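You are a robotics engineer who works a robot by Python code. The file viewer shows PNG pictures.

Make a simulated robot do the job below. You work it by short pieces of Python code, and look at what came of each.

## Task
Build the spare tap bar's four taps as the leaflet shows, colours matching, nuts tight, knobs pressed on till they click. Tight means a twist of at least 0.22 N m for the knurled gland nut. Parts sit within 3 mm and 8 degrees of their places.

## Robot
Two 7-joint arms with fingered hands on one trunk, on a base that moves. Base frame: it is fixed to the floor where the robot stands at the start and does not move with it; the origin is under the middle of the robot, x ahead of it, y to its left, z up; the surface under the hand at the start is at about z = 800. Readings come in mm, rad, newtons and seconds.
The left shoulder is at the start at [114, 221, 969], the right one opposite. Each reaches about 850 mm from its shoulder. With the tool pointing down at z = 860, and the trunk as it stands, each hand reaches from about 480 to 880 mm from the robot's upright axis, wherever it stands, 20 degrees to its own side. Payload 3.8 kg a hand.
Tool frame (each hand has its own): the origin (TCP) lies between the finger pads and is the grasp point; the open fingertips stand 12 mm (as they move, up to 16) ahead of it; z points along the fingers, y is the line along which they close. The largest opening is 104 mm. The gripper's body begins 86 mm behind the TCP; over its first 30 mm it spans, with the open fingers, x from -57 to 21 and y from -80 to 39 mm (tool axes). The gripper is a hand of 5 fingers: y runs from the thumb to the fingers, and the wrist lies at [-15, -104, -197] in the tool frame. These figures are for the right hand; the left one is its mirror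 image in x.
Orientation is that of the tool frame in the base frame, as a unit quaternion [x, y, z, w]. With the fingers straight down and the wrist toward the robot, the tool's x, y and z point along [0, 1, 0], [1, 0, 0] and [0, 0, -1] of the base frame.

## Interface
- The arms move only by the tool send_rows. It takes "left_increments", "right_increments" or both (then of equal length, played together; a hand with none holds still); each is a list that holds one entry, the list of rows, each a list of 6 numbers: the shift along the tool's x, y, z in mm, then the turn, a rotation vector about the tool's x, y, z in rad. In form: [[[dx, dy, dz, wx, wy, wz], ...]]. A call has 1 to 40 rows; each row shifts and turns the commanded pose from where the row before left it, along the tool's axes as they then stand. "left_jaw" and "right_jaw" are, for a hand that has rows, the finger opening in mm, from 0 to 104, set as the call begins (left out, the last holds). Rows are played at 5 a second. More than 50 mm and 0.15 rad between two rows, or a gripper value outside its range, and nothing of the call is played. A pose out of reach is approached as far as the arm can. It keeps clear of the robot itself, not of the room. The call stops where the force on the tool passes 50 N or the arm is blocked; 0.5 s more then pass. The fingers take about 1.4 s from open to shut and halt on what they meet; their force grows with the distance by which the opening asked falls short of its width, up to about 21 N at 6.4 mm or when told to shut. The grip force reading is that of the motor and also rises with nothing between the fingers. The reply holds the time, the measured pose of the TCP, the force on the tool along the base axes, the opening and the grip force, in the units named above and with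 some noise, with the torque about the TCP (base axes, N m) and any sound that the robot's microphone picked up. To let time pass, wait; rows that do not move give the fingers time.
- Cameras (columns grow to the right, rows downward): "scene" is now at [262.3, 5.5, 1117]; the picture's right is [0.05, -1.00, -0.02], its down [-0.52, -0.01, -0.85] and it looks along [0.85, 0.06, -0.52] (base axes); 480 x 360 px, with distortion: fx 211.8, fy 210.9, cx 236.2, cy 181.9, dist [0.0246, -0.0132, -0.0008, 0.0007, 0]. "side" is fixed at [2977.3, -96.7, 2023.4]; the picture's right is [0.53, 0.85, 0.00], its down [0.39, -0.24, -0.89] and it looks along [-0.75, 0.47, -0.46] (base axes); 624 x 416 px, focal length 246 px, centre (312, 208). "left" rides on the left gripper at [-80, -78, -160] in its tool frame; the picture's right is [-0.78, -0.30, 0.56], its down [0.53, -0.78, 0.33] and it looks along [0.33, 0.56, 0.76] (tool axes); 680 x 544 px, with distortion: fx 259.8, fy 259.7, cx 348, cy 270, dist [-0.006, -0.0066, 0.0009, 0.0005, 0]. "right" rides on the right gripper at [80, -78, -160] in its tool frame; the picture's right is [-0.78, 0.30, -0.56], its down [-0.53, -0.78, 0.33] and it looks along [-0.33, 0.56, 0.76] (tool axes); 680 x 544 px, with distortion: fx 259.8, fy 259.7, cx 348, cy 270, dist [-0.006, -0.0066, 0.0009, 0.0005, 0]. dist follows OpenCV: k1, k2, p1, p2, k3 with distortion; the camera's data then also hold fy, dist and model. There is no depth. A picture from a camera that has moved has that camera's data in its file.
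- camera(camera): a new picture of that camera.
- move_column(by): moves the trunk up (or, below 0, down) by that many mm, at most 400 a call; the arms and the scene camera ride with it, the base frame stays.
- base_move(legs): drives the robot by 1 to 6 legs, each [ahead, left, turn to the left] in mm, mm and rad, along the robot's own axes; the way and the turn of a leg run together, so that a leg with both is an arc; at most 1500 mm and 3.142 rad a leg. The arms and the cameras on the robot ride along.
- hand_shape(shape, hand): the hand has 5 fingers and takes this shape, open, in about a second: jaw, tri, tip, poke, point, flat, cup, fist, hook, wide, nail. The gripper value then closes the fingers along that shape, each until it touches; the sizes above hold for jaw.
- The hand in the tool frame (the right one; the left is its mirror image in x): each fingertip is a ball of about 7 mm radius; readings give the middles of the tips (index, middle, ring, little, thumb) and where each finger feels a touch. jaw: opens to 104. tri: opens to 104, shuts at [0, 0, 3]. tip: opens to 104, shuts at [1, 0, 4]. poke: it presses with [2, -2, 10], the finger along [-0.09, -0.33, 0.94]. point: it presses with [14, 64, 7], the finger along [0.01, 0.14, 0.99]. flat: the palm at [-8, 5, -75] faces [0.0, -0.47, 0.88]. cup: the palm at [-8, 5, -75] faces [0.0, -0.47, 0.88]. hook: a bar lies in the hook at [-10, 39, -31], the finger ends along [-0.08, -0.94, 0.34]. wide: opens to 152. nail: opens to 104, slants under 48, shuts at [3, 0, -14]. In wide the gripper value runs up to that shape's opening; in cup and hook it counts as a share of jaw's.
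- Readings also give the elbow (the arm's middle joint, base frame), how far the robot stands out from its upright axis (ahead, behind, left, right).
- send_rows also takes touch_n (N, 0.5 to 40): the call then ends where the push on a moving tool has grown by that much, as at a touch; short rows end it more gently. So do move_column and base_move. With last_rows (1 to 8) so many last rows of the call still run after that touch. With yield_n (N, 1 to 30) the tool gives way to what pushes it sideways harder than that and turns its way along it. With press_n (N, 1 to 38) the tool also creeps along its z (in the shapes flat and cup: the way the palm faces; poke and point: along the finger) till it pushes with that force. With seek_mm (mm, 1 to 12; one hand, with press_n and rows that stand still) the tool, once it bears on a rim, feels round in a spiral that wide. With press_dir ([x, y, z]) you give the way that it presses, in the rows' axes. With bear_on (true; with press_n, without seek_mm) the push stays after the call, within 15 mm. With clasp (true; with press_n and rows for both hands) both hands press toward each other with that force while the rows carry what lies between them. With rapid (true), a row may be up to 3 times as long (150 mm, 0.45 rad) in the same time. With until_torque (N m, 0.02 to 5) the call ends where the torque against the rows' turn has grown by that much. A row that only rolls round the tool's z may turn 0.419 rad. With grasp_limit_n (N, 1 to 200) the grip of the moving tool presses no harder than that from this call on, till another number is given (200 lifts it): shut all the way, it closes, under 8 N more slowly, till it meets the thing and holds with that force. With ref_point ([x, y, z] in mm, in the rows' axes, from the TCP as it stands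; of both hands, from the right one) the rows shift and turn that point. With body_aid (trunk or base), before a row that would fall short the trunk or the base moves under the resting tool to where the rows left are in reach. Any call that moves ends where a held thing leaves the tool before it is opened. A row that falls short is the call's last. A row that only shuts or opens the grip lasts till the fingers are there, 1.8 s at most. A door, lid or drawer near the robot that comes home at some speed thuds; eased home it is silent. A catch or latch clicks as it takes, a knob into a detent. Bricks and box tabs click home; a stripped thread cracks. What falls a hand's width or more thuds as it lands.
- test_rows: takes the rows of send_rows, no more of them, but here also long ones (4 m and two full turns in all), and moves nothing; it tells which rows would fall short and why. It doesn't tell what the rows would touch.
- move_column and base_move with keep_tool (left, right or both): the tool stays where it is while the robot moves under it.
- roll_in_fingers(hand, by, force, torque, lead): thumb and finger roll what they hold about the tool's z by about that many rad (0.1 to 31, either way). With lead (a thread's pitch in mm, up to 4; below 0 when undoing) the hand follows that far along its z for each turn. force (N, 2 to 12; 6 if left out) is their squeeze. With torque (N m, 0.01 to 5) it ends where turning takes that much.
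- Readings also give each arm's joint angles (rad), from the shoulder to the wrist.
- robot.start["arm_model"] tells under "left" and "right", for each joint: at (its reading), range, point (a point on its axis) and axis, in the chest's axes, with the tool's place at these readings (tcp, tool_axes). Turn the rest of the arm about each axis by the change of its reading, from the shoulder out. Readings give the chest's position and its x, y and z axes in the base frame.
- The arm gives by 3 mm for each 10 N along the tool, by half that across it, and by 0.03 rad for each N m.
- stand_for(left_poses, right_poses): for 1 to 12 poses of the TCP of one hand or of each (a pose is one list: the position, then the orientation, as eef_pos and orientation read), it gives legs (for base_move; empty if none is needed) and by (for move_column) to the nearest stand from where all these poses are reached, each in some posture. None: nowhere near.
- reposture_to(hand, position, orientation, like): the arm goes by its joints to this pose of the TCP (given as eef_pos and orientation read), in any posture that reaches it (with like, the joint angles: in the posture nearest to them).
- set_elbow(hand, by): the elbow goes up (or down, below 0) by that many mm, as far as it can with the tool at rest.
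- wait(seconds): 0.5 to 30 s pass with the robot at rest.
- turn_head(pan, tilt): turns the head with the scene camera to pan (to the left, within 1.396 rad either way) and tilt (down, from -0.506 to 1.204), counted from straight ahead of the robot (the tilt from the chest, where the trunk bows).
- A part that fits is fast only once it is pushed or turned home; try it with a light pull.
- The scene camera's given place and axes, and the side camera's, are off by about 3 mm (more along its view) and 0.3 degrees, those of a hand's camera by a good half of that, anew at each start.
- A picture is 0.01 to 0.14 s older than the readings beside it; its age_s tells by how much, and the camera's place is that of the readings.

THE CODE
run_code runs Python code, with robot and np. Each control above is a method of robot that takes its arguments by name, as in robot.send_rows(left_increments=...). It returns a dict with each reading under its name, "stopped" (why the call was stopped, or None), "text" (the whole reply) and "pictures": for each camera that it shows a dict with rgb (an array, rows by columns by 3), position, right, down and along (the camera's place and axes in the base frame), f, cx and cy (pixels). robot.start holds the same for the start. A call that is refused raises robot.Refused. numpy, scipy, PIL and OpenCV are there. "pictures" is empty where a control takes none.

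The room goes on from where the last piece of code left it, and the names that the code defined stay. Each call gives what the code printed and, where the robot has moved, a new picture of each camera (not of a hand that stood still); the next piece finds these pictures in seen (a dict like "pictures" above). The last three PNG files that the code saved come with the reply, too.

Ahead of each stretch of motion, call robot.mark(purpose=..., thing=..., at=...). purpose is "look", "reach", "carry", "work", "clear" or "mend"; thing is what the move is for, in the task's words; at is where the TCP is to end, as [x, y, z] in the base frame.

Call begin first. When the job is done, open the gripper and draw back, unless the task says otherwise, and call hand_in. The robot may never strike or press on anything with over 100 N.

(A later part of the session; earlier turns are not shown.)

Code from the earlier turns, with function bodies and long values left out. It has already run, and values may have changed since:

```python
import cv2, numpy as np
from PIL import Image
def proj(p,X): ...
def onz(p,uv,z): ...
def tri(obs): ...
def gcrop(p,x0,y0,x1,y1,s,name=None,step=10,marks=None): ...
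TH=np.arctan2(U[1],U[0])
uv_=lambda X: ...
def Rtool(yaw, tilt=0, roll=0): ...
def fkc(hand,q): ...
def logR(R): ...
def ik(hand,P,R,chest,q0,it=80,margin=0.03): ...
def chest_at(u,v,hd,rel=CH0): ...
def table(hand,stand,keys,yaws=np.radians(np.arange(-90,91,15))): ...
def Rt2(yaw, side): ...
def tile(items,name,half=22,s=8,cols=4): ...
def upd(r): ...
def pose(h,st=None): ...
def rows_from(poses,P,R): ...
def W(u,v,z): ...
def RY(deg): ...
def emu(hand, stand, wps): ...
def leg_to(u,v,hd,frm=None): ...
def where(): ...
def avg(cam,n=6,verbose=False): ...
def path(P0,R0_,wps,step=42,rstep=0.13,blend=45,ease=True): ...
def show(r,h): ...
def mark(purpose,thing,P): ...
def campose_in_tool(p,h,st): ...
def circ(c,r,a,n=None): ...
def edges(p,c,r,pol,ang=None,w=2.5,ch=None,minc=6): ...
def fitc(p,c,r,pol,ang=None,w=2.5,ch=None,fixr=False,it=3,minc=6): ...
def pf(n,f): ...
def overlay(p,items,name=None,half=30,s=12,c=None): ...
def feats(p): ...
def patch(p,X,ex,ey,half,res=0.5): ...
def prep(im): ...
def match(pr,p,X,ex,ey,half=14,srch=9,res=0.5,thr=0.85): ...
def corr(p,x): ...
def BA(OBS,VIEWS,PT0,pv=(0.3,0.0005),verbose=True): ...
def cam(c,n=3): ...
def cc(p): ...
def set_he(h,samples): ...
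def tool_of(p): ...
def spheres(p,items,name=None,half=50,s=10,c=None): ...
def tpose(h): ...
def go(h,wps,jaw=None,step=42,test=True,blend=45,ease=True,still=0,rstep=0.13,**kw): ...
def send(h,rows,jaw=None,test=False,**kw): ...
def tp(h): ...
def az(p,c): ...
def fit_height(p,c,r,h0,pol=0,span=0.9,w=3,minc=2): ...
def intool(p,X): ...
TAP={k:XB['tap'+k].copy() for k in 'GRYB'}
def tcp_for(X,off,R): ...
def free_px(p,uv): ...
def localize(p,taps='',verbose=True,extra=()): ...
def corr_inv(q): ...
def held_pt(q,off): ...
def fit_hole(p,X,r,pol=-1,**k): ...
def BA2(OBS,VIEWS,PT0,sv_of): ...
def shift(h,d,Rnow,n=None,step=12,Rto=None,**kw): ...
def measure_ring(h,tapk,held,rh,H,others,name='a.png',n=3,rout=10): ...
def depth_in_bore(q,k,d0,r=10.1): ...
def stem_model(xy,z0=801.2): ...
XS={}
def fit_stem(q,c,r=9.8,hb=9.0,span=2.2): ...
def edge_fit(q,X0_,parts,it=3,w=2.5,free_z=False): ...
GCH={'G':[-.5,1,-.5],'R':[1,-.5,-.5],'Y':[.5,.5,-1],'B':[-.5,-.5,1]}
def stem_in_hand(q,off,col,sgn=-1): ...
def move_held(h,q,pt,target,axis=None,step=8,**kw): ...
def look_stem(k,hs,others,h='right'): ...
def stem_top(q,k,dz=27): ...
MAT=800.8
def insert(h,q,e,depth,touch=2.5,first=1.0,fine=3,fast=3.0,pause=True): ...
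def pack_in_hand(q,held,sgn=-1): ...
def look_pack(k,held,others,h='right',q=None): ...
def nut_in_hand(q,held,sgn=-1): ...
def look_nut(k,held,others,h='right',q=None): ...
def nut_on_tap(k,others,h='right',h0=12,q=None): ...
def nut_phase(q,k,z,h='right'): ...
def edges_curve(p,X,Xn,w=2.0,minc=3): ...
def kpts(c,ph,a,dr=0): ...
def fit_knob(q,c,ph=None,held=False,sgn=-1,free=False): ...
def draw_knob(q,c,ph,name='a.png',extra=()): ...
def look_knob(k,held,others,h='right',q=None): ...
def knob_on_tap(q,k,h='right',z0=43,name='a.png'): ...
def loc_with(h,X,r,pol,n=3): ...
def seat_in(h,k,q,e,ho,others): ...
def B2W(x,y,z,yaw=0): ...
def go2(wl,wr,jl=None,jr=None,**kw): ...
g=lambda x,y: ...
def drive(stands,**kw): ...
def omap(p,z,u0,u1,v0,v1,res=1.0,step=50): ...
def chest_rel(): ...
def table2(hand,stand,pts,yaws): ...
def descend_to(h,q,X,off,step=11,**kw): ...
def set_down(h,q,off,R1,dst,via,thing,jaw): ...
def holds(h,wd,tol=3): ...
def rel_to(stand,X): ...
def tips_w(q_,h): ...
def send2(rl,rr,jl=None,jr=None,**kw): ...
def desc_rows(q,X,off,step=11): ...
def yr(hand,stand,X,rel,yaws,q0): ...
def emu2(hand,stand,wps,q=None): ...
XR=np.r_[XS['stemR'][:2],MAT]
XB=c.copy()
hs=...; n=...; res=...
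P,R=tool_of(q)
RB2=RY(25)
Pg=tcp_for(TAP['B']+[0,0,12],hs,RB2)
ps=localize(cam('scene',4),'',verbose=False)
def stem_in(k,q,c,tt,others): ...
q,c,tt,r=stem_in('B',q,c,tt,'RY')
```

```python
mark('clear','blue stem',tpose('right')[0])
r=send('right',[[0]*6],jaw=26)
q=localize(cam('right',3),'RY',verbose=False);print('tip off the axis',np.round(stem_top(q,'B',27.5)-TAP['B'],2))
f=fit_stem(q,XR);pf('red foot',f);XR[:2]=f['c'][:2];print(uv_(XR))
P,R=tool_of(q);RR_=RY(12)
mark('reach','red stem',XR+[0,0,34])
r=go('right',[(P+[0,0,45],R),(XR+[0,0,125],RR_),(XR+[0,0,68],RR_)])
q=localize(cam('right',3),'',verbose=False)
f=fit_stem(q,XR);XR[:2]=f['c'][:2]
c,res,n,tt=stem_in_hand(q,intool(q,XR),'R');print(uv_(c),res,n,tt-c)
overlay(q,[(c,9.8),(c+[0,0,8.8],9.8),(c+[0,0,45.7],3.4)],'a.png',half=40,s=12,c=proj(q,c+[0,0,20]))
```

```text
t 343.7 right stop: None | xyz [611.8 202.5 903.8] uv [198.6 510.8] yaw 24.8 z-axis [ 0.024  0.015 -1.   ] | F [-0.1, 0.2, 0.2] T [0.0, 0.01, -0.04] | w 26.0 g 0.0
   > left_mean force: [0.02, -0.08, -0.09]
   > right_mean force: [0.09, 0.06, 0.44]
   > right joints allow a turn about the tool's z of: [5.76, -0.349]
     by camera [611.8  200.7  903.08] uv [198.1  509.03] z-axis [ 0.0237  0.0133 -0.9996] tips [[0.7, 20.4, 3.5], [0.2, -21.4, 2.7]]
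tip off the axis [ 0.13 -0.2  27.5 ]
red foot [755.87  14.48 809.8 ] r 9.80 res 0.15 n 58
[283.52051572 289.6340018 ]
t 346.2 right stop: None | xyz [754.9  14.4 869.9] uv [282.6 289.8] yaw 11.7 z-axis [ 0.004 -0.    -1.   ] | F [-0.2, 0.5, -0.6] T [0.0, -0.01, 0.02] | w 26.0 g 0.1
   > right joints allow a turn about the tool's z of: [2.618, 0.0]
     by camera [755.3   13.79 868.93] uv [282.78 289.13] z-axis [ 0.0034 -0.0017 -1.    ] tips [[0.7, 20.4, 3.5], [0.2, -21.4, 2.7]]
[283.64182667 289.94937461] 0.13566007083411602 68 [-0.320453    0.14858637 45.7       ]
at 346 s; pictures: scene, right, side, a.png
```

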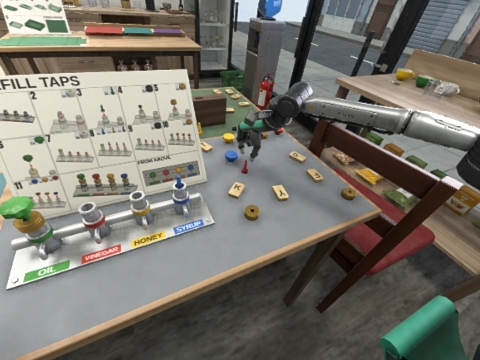

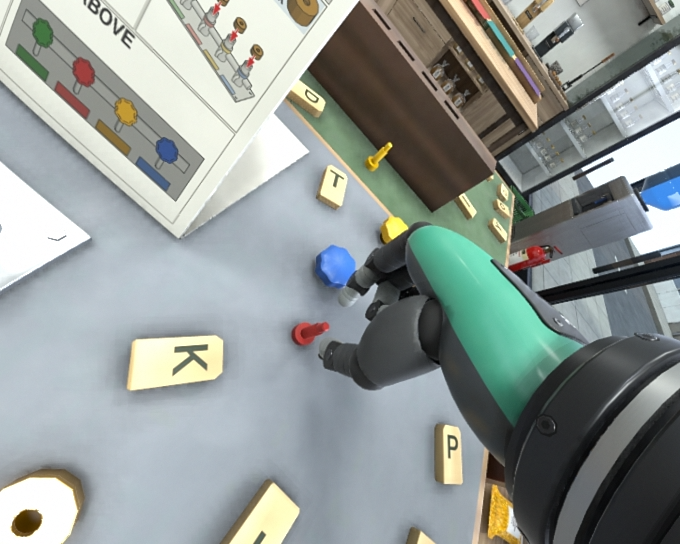

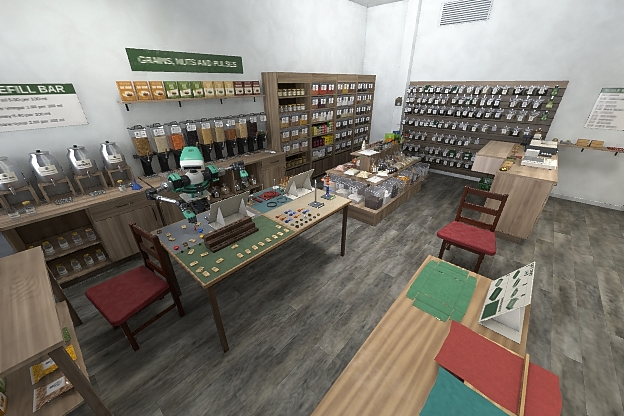

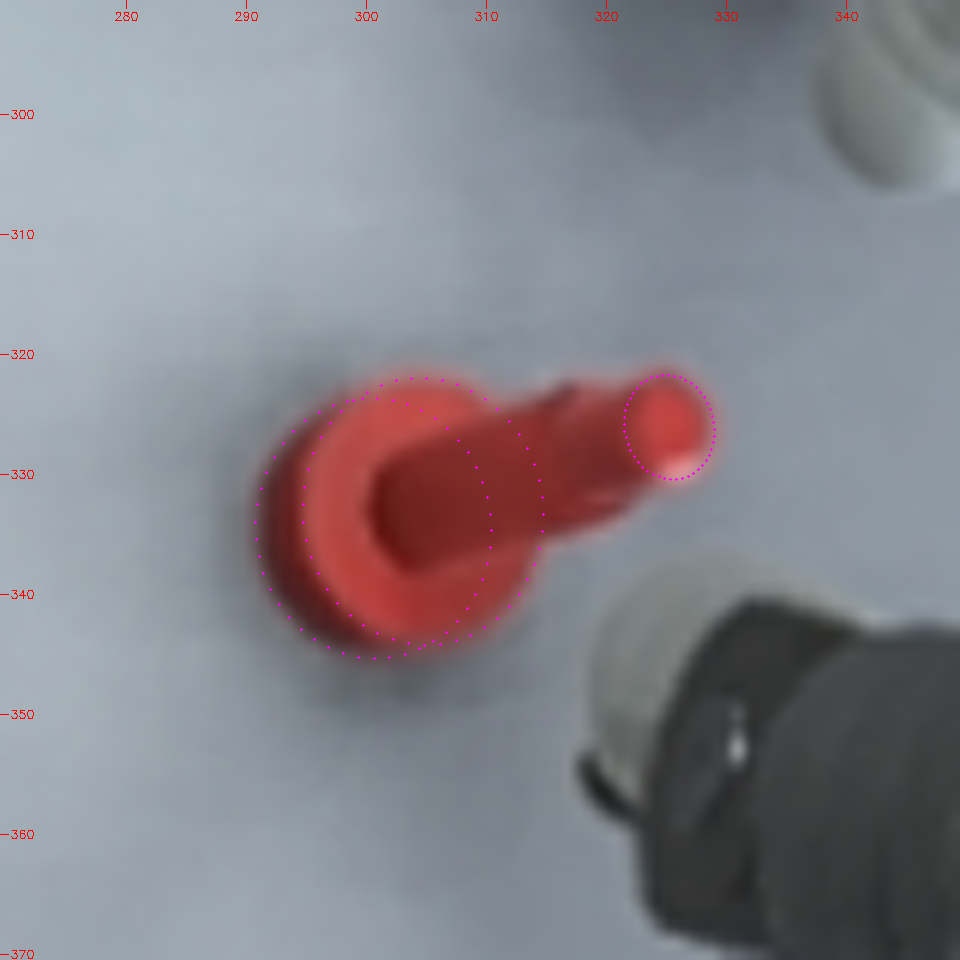

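```python
QY1=q
def pick_stem(q,X,col,off=(0.6,0.3,33.5)):
    r=descend_to('right',q,X,list(off))
    q=localize(cam('right',3),'',verbose=False)
    c,res,n,tt=stem_in_hand(q,intool(q,X),col);hs=intool(q,c);print(np.round(hs,2),res,n,tt-c);ok=False
    if abs(hs[0]-0.6)<1.1 and abs(hs[1])<2:
        r=send('right',[[0]*6],jaw=0,grasp_limit_n=7)
        q=localize(cam('right',3),'',verbose=False)
        c,res,n,tt=stem_in_hand(q,hs,col);hs=intool(q,c);print(np.round(hs,2),res,n,tt-c);ok=True
    overlay(q,[(c,9.8),(c+[0,0,8.8],9.8),(c+[0,0,45.7],3.4)],'a.png',half=40,s=12,c=proj(q,c+[0,0,20]))
    return q,hs,ok
XR=c.copy()
q,hs,ok=pick_stem(q,XR,'R');print(ok)
```

```text
t 347.5 right stop: None | xyz [755.7  13.1 834.6] uv [283.  288.4] yaw 11.7 z-axis [ 0.004 -0.    -1.   ] | F [0.0, -0.8, -1.0] T [0.03, 0.0, 0.04] | w 26.0 g 0.1
   > right joints allow a turn about the tool's z of: [2.618, 0.0]
     by camera [755.53  13.25 834.02] uv [282.85 288.54] z-axis [ 3.5e-03 -9.0e-04 -1.0e+00] tips [[0.7, 20.4, 3.5], [0.2, -21.4, 2.7]]
[ 0.37  0.73 33.58] 0.08161916036495676 68 [-0.53333657  0.0969335  45.7       ]
t 349.2 right stop: None | xyz [755.2  14.6 833.1] uv [282.9 289.9] yaw 11.7 z-axis [ 0.004 -0.    -1.   ] | F [-0.9, -0.1, 0.1] T [0.0, -0.01, 0.01] | w 9.8 g 6.9
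   > left_mean force: [0.07, 0.16, 0.07]
   > right_mean force: [-0.17, 0.08, -0.07]
   > right_touch: [[-0.1, 6.7, 3.6], -, -, -, [0.1, -3.0, 3.2]]
   > right joints allow a turn about the tool's z of: [2.618, 0.0]
     by camera [756.08  13.22 835.31] uv [283.37 288.36] z-axis [ 0.0059 -0.0017 -1.    ] tips [[1.8, 10.9, 3.2], [-0.2, -9.0, 1.8]]
[-0.6   2.36 33.6 ] 0.0850610284104194 68 [ 0.6490451  -0.09171166 45.7       ]
True
at 349 s; pictures: scene, right, side, a.png
```

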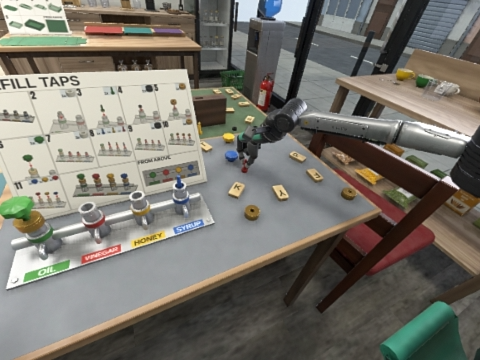

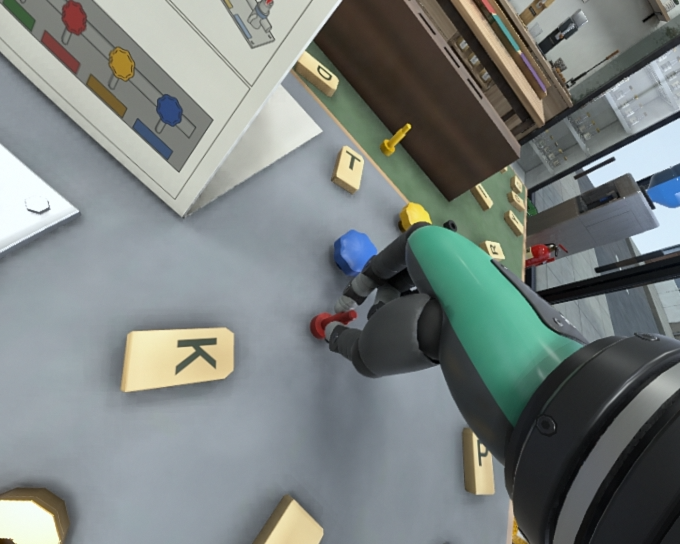

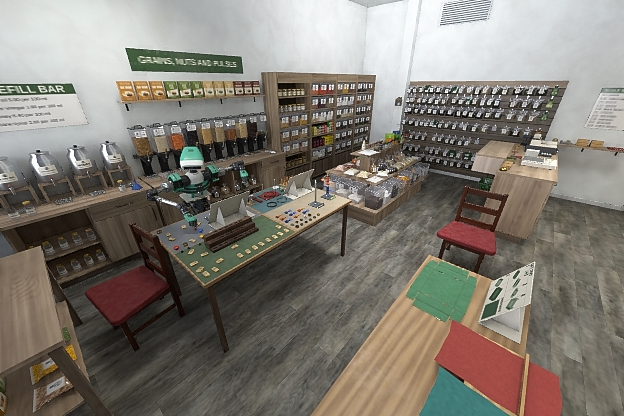

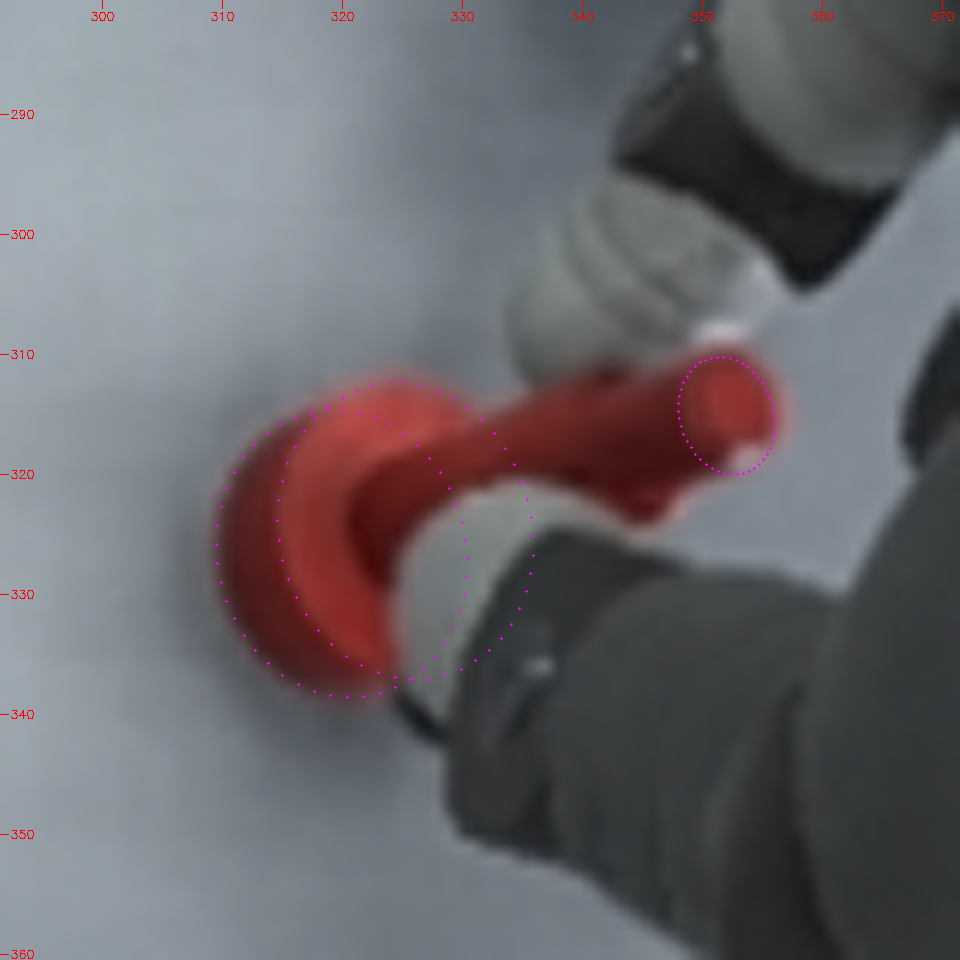

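```python
QY2=q
P,R=tool_of(q);Rp=RY(30)
Pg=tcp_for(TAP['R']+[0,0,12],hs,Rp);mark('carry','red stem',Pg)
r=go('right',[(P+[-8,0,70],RY(8)),(W(195,440,975),RY(18)),(W(190,620,975),RY(28)),(Pg+[0,0,28],Rp),(Pg,Rp)])
q,c,tt=look_stem('R',hs,'Y')
ql=localize(cam('left',4),'',verbose=False)
overlay(ql,[(c,9.8),(c+[0,0,8.8],9.8),(tt,3.4),(TAP['R'],10.3,(0,255,0))],'b.png',half=30,s=14,c=proj(ql,c+[0,0,15]))
```

```text
t 352.7 right stop: None | xyz [557.8 375.6 932.2] uv [195.9 692.1] yaw 30.4 z-axis [-0.003 -0.003 -1.   ] | F [0.5, 0.6, 0.2] T [-0.01, 0.01, 0.0] | w 9.4 g 6.7
   > right_touch: [[-0.1, 7.6, 3.2], -, -, -, [0.4, -3.7, 3.0]]
   > right joints allow a turn about the tool's z of: [2.094, -0.524]
     by camera [558.65 374.69 931.76] uv [196.42 690.95] z-axis [-0.0014 -0.0025 -1.    ] tips [[0.9, 11.0, 3.6], [-0.2, -9.0, 1.8]]
  in tool [-0.53  1.59 33.6 ] res 0.18 62 | foot - mouth [-2.15 -0.2  10.05] lean [ 1.9   1.28 45.7 ]
at 353 s; pictures: scene, right, side, a.png, b.png
```

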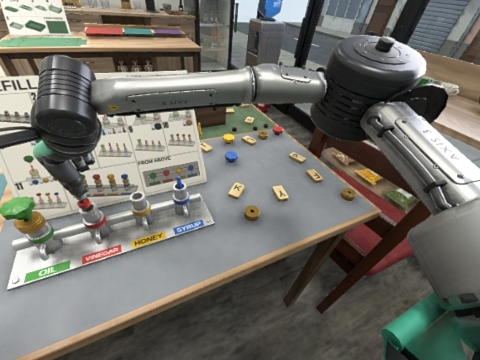

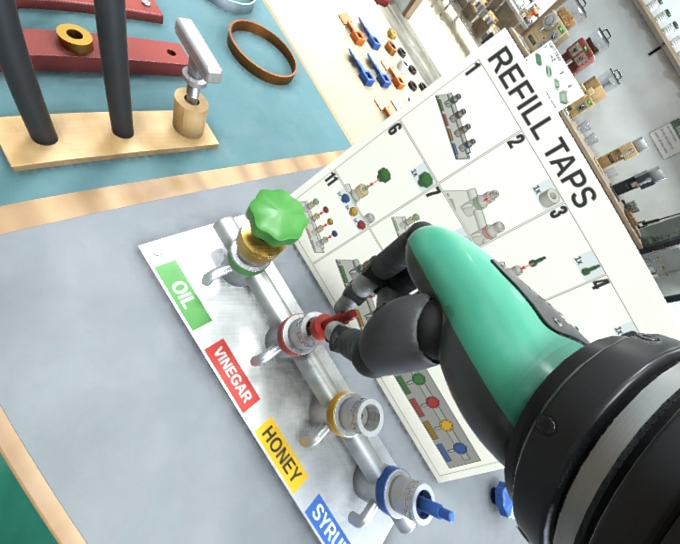

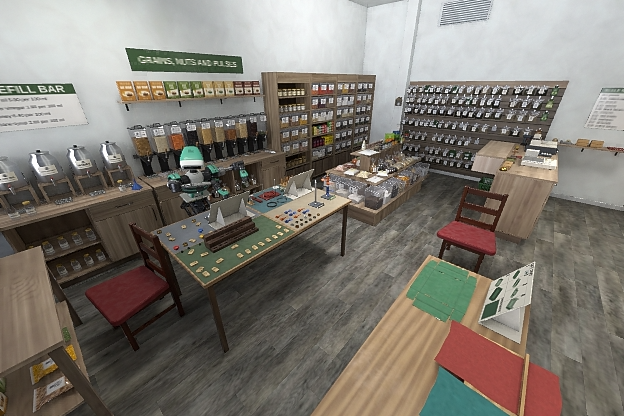

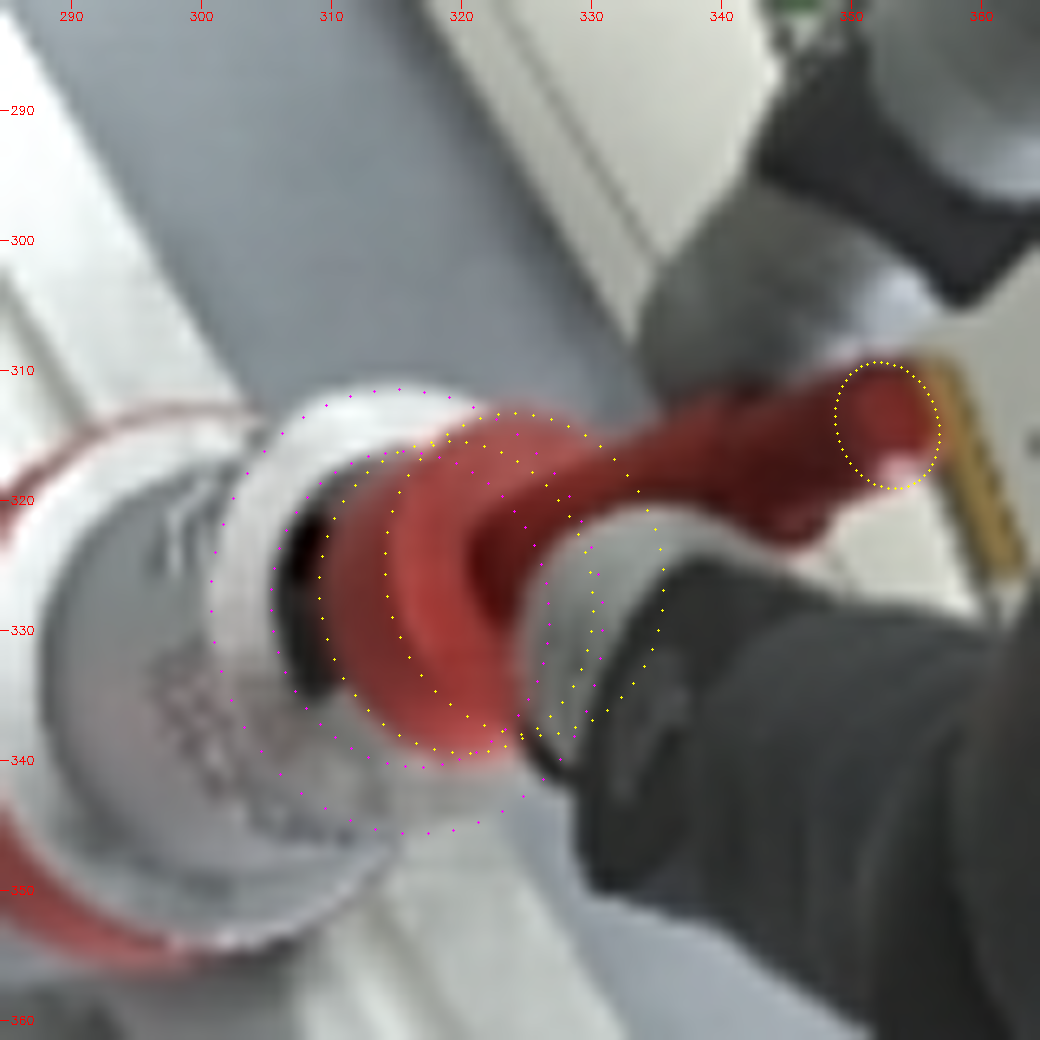

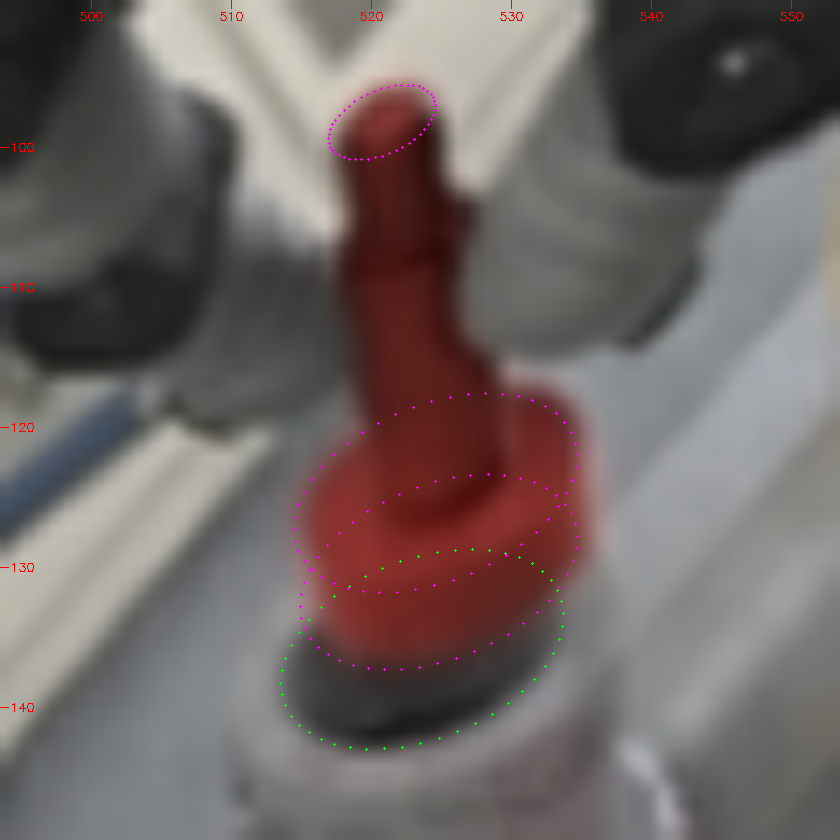

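```python
def stem_tri(q,ql,c,col):
    cl,res,n=edge_fit(ql,c,[(8.8,9.8,0,np.r_[np.linspace(-2.2,-1.2,12),np.linspace(1.2,2.2,12)],GCH[col]),(0,9.8,0,np.linspace(-1.4,1.4,30),GCH[col])],w=2)
    X,rs=tri([(q,proj(q,c)),(ql,proj(ql,cl))]);print('  two views: foot moves by',np.round(X-c,2),'res %.2f'%res,np.round(rs,2).tolist());return X
X=stem_tri(q,ql,c,'R')
hs=intool(q,X);q,c,tt=look_stem('R',hs,'Y')
q,c,tt,r=stem_in('R',q,c,tt,'Y')
```

```text
two views: foot moves by [-0.95 -0.03  1.49] res 0.12 [[-0.1, 0.1], [-0.1, -0.0]]
  in tool [-2.000e-02  1.000e+00  3.212e+01] res 0.18 63 | foot - mouth [-2.92 -0.28 11.52] lean [ 1.68  1.39 45.7 ]
t 353.7 right stop: None | xyz [561.  374.6 922.7] uv [198.6 690.2] yaw 30.1 z-axis [ 0.032  0.026 -0.999] | F [0.1, -1.0, 0.5] T [0.0, 0.0, 0.02] | w 9.4 g 7.3
   > right_touch: [[-0.1, 6.8, 3.0], -, -, -, [0.3, -3.1, 3.3]]
   > right joints allow a turn about the tool's z of: [2.094, -0.524]
     by camera [561.29 373.02 923.98] uv [198.47 688.6 ] z-axis [ 0.0324  0.0251 -0.9992] tips [[0.9, 11.0, 3.6], [-0.2, -9.0, 1.8]]
  in tool [-0.21  0.8  32.11] res 0.16 46 | foot - mouth [ 0.27 -0.31  2.45] lean [ 1.57 -0.71 45.7 ]
not aligned
at 354 s; pictures: scene, right, side, a.png
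```

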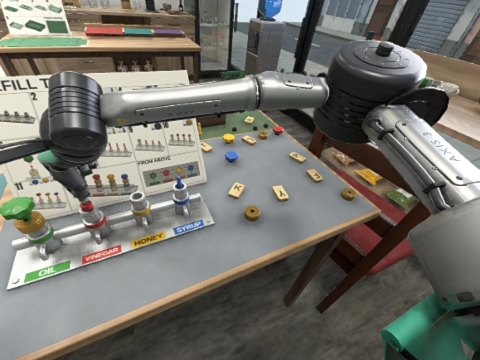

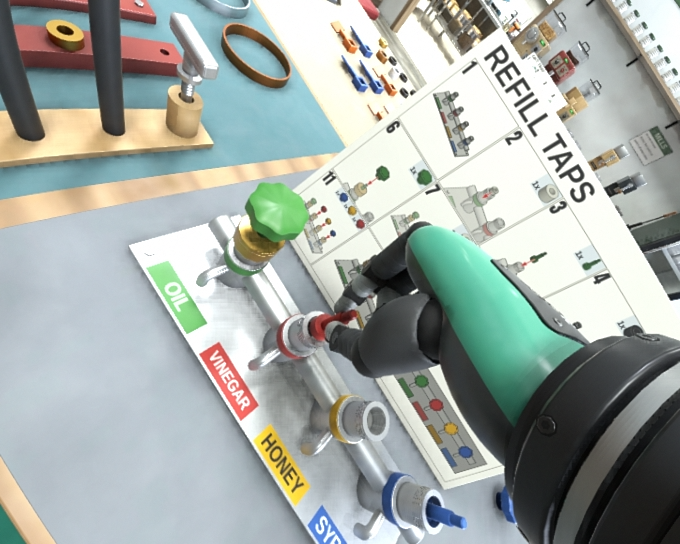

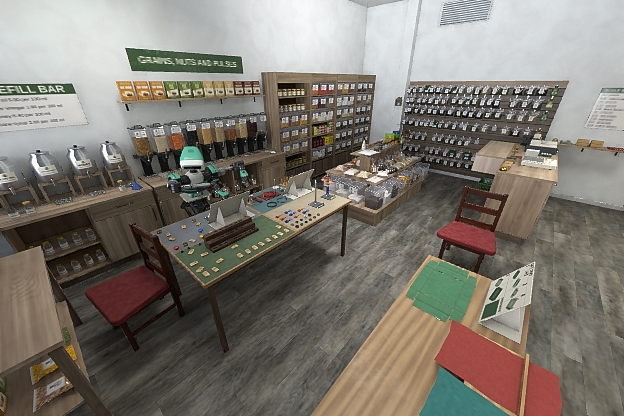

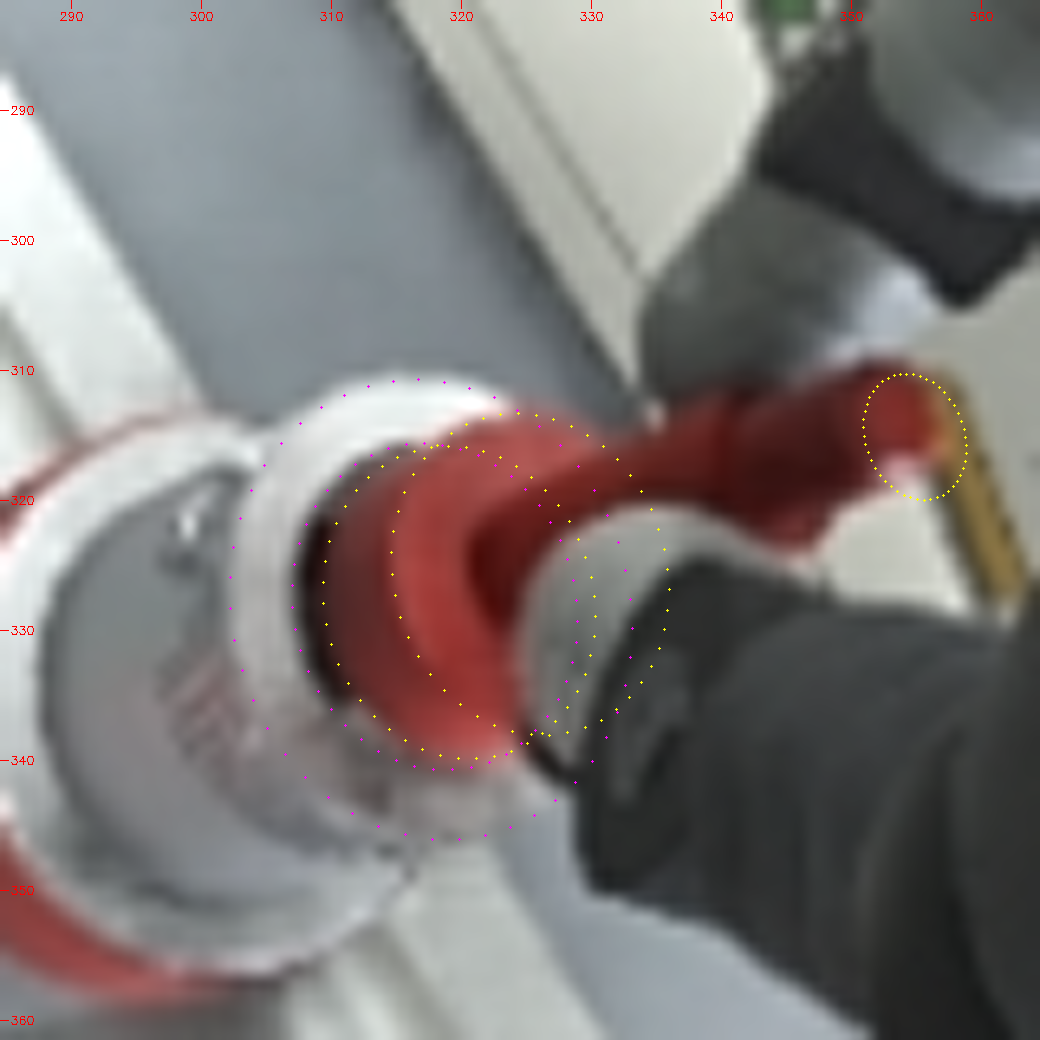

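```python
tt=onz(q,np.array([[352.8,314.2]]),c[2]+45.7)[0];print(tt-c)
ql=localize(cam('left',4),'',verbose=False);X=stem_tri(q,ql,c,'R');e=(X+c)/2-TAP['R'];print(e)
hs=intool(q,(X+c)/2)
if np.linalg.norm(e[:2])<1.2 and np.linalg.norm((tt-c)[:2])<1.2:
    r=insert('right',q,e,20.5,pause=np.linalg.norm(e[:2])>0.25)
    q=localize(cam('right',3),'Y',verbose=False);cb=held_pt(q,hs);print('  foot by the hand, below the mouth %.1f'%(TAP['R'][2]-cb[2]))
    overlay(q,[(TAP['R'],10.3),(TAP['R']+[0,0,27.5],3.4,(255,255,0))],'b.png',half=36,s=12,c=(335,322))
```

```text
[ 0.06614625  0.29800458 45.7       ]
  two views: foot moves by [ 0.09 -0.   -0.23] res 0.16 [[-0.0, 0.0], [-0.0, -0.0]]
[ 0.31409516 -0.30763277  2.33974128]
t 357.0 right stop: stopped in row 12 (right hand): the force on the tool changed by as much as was asked; the commanded pose now lies on the row's line, as far along as the tool got | xyz [560.2 374.7 904.1] uv [197.9 690.5] yaw 30.1 z-axis [ 0.032  0.026 -0.999] | F [-1.2, -0.2, 1.3] T [-0.02, 0.0, 0.01] | w 9.1 g 7.2
   > right_touch: [[-0.1, 5.9, 3.0], -, -, -, [0.2, -3.2, 3.4]]
   > right joints allow a turn about the tool's z of: [2.094, -0.524]
   > stopped in row 12 (right hand): the force on the tool changed by as much as was asked; the commanded pose now lies on the row's line, as far along as the tool got
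     by camera [560.62 373.79 903.33] uv [198.05 689.53] z-axis [ 0.0319  0.0253 -0.9992] tips [[0.9, 9.5, 3.0], [0.4, -9.8, 3.3]]
  foot by the hand, below the mouth 17.6
at 357 s; pictures: scene, right, side, b.png
```

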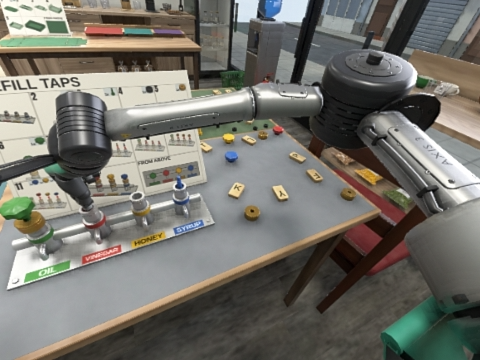

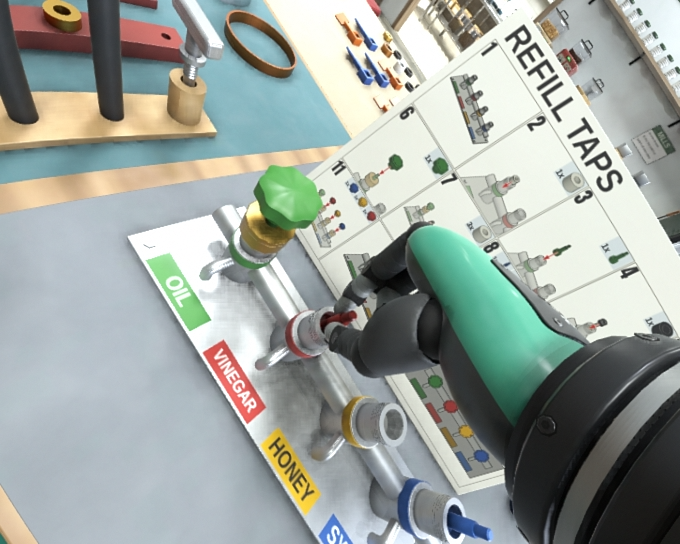

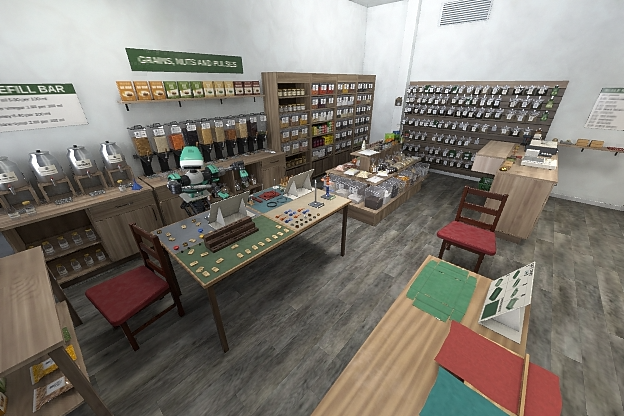

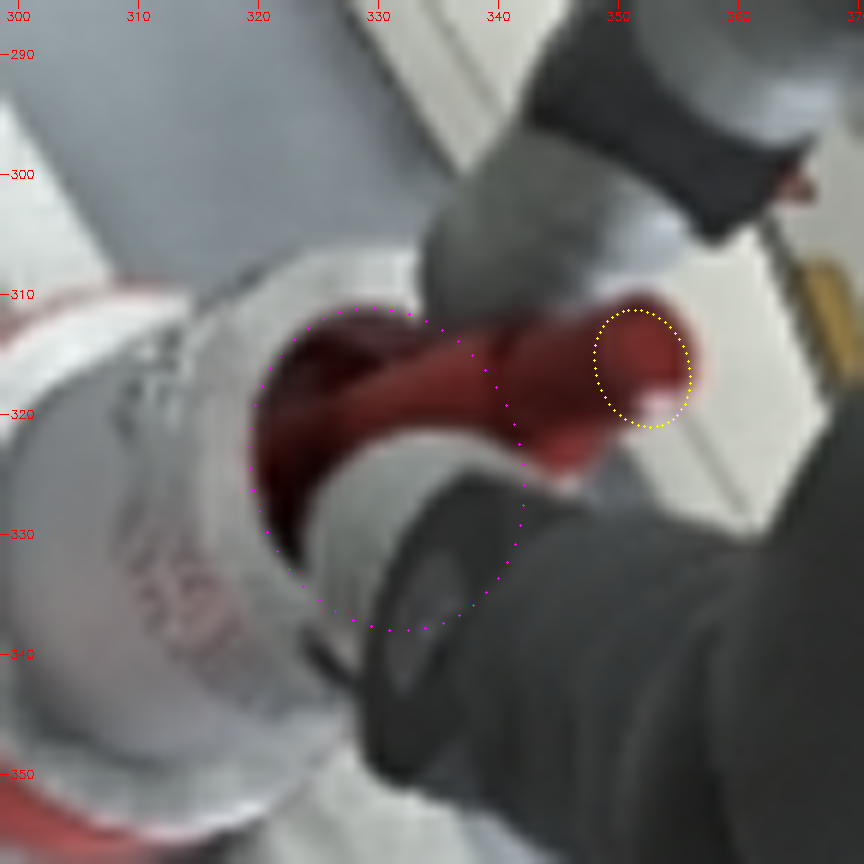

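```python
mark('clear','red stem',tpose('right')[0])
r=send('right',[[0]*6],jaw=24)
q=localize(cam('right',3),'Y',verbose=False);print('tip off the axis',np.round(stem_top(q,'R',27.5)-TAP['R'],2))
ql=localize(cam('left',4),'',verbose=False);ps=localize(cam('scene',4),'',verbose=False)
def plane_view(p,P,R,axis,val,a0,a1,b0,b1,res=0.4):
    # picture laid onto a plane of the tool frame; columns: first free axis, rows: tool z
    A,B=np.meshgrid(np.arange(a0,a1,res),np.arange(b0,b1,res));T=np.zeros(A.shape+(3,));T[...,axis]=val;T[...,1-axis]=A;T[...,2]=B
    uv=proj(p,(P+T.reshape(-1,3)@R.T)).reshape(A.shape+(2,)).astype(np.float32)
    im=cv2.remap(p['rgb'].astype(np.uint8),uv[...,0],uv[...,1],cv2.INTER_CUBIC)
    for a in range(int(np.ceil(a0/20))*20,a1,20):x=int((a-a0)/res);cv2.line(im,(x,0),(x,im.shape[0]),(255,0,0),1);cv2.putText(im,str(a),(x+2,12),0,0.4,(255,255,0),1)
    for b in range(int(np.ceil(b0/20))*20,b1,20):y=int((b-b0)/res);cv2.line(im,(0,y),(im.shape[1],y),(255,0,0),1);cv2.putText(im,str(b),(2,y-2),0,0.4,(255,255,0),1)
    return im
P,R=tool_of(q);print('left cam in right tool',intool(q,ql['position']),'scene',intool(q,ps['position']))
Image.fromarray(plane_view(ql,P,R,0,8,-140,100,-240,30)).save('a.png')
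Image.fromarray(plane_view(ps,P,R,1,-90,-100,160,-300,30)).save('b.png')
Image.fromarray(ql['rgb'].astype(np.uint8)).save('c.png')
```

```text
t 358.5 right stop: None | xyz [560.3 374.9 903.7] uv [198.1 690.7] yaw 30.1 z-axis [ 0.032  0.026 -0.999] | F [-0.1, -0.4, -0.9] T [0.0, 0.0, 0.02] | w 26.4 g 0.1
   > left_mean force: [0.17, -0.17, -0.02]
   > right_mean force: [-0.07, -0.04, 0.44]
   > right joints allow a turn about the tool's z of: [2.094, -0.524]
     by camera [560.75 373.98 902.88] uv [198.23 689.68] z-axis [ 0.0315  0.0251 -0.9992] tips [[0.1, 19.1, 4.4], [0.6, -19.8, 2.8]]
tip off the axis [ 0.59  0.27 27.5 ]
left cam in right tool [ 276.05154659  -22.74615169 -290.33041423] scene [  75.68707206 -360.39570166 -343.51855905]
at 358 s; pictures: scene, right, side, a.png, b.png, c.png
```

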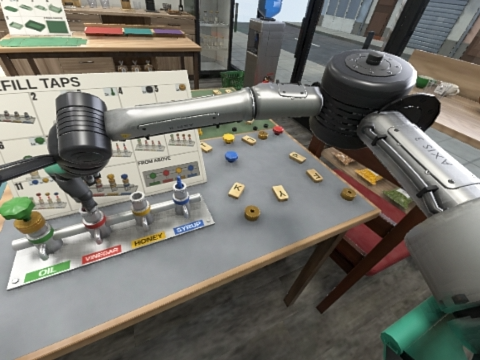

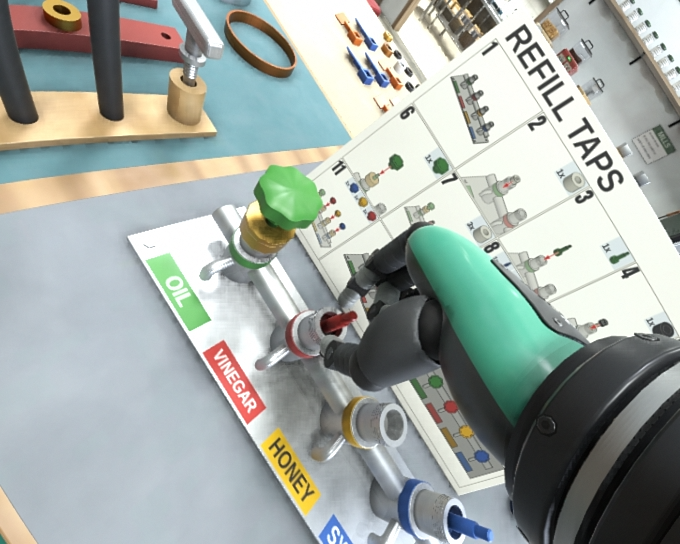

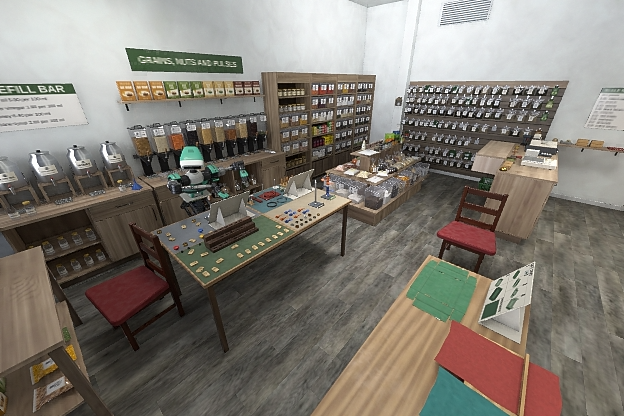

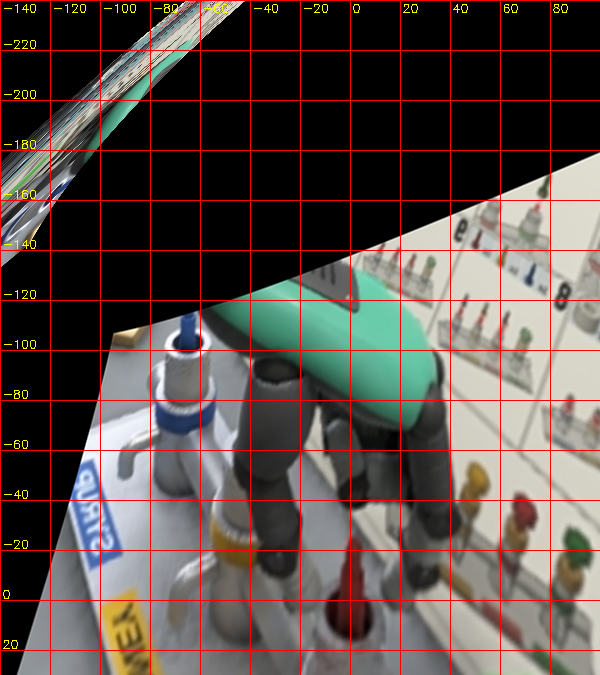

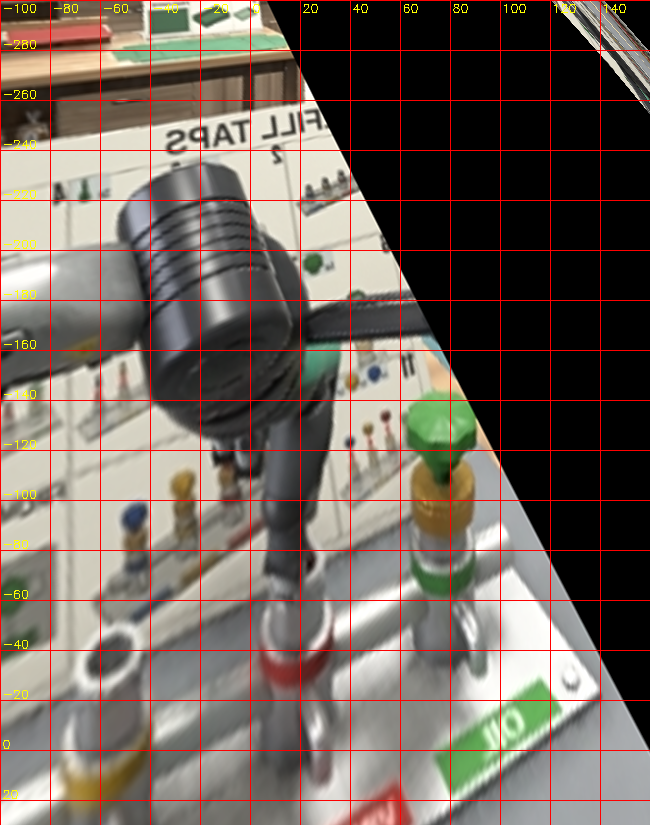

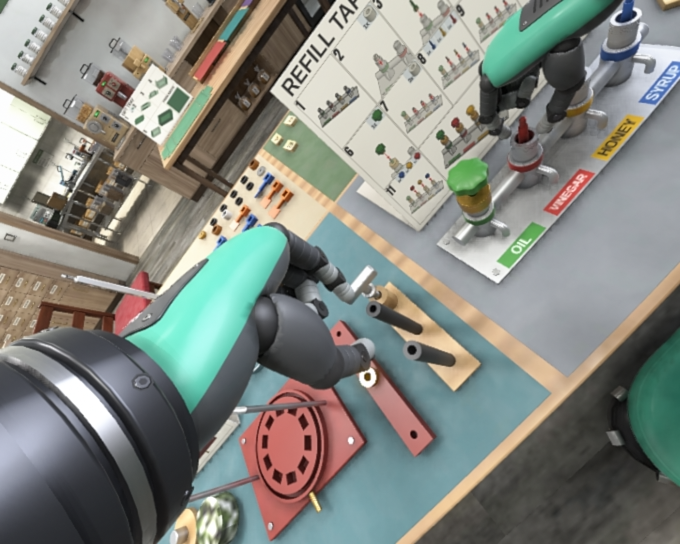

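```python
def draw_lines(p,segs,name,box,s):
    im=gcrop(p,*box,s)
    for A,B in segs:
        for m in proj(p,np.linspace(A,B,40)): cv2.circle(im,(int(round((m[0]-box[0]+.5)*s)),int(round((m[1]-box[1]+.5)*s))),1,(255,0,255),-1)
    Image.fromarray(im).save(name)
XY=XS['Y'].copy();f=fit_stem(QY1,XY);pf('yellow foot',f);print(uv_(f['c']));f=fit_stem(QY2,XY);print(uv_(f['c']))
segs=[(W(602,219,MAT),W(602,500,MAT)),(W(602,219,MAT),W(602,219,919)),(W(602,219,919),W(602,500,919)),(W(279,420,807),W(435,420,1063)),(XY,XY+[0,0,45.7])]
draw_lines(QY1,segs,'a.png',(250,0,530,240),4)
draw_lines(ps,segs,'b.png',(150,50,270,200),7)
def RYt(yaw,fw,side): # fw>0: fingers lean forward; side>0: the top leans to the right (-v)
    return Rtool(TH+np.radians(yaw),np.radians(fw),np.radians(side))
Rg=RYt(8,6,12);print('wrist',np.round(uv_(XY+Rg@[-15,-104,-197]),0),'camera',np.round(uv_(XY+Rg@[80,-78,-160]),0),(Rg@[80,-78,-160])[2]+834)
for st in [(-230,430,0.3),(-250,400,0.35),(-220,400,0.2),(-200,450,0.2),(-260,350,0.4)]:
    print(st)
    print('  stemY',emu2('right',st,[(W(400,280,980),RY(0)),(W(530,280,900),Rg),(W(552,353,834),Rg),(W(540,300,900),Rg),(W(250,300,975),RYt(15,6,12)),(W(199,601,975),RYt(30,6,12)),(W(199,601,903),RYt(30,6,12))]))
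    for k,X,y,tap in (('B',(541.6,206),-20,691.5),('C',(524,118),-30,601),('D',(530,62),-30,511)):
        print('  pack',k,emu2('right',st,[(W(199,601,960),RY(30)),(W(300,300,960),RY(0)),(W(*X,860),RY(y)),(W(*X,813),RY(y)),(W(300,300,960),RY(0)),(W(199,tap,960),RY(30)),(W(199,tap,900),RY(30))]))
```

```text
yellow foot [995.25 150.43 809.8 ] r 9.87 res 0.19 n 60
[551.60829042 352.20119675]
[555.40180986 352.06240149]
wrist [438. 281.] camera [451. 384.] 998.0348711039012
(-230, 430, 0.3)
  stemY ok
  pack B ok
  pack C ok
  pack D ok
(-250, 400, 0.35)
  stemY ok
  pack B ok
  pack C ok
  pack D ok
(-220, 400, 0.2)
  stemY ok
  pack B ok
  pack C ok
  pack D ok
(-200, 450, 0.2)
  stemY short: row 5, 6 (row 5: joint 4 at its end (1 is at the shoulder); short by 7.0 mm and 0.0 rad; another posture of the arm reaches the last pose; with body_aid the robot looks fo
  pack B ok
  pack C ok
  pack D ok
(-260, 350, 0.4)
  stemY ok
  pack B ok
  pack C ok
  pack D ok
at 358 s; pictures: scene, side, a.png, b.png
```

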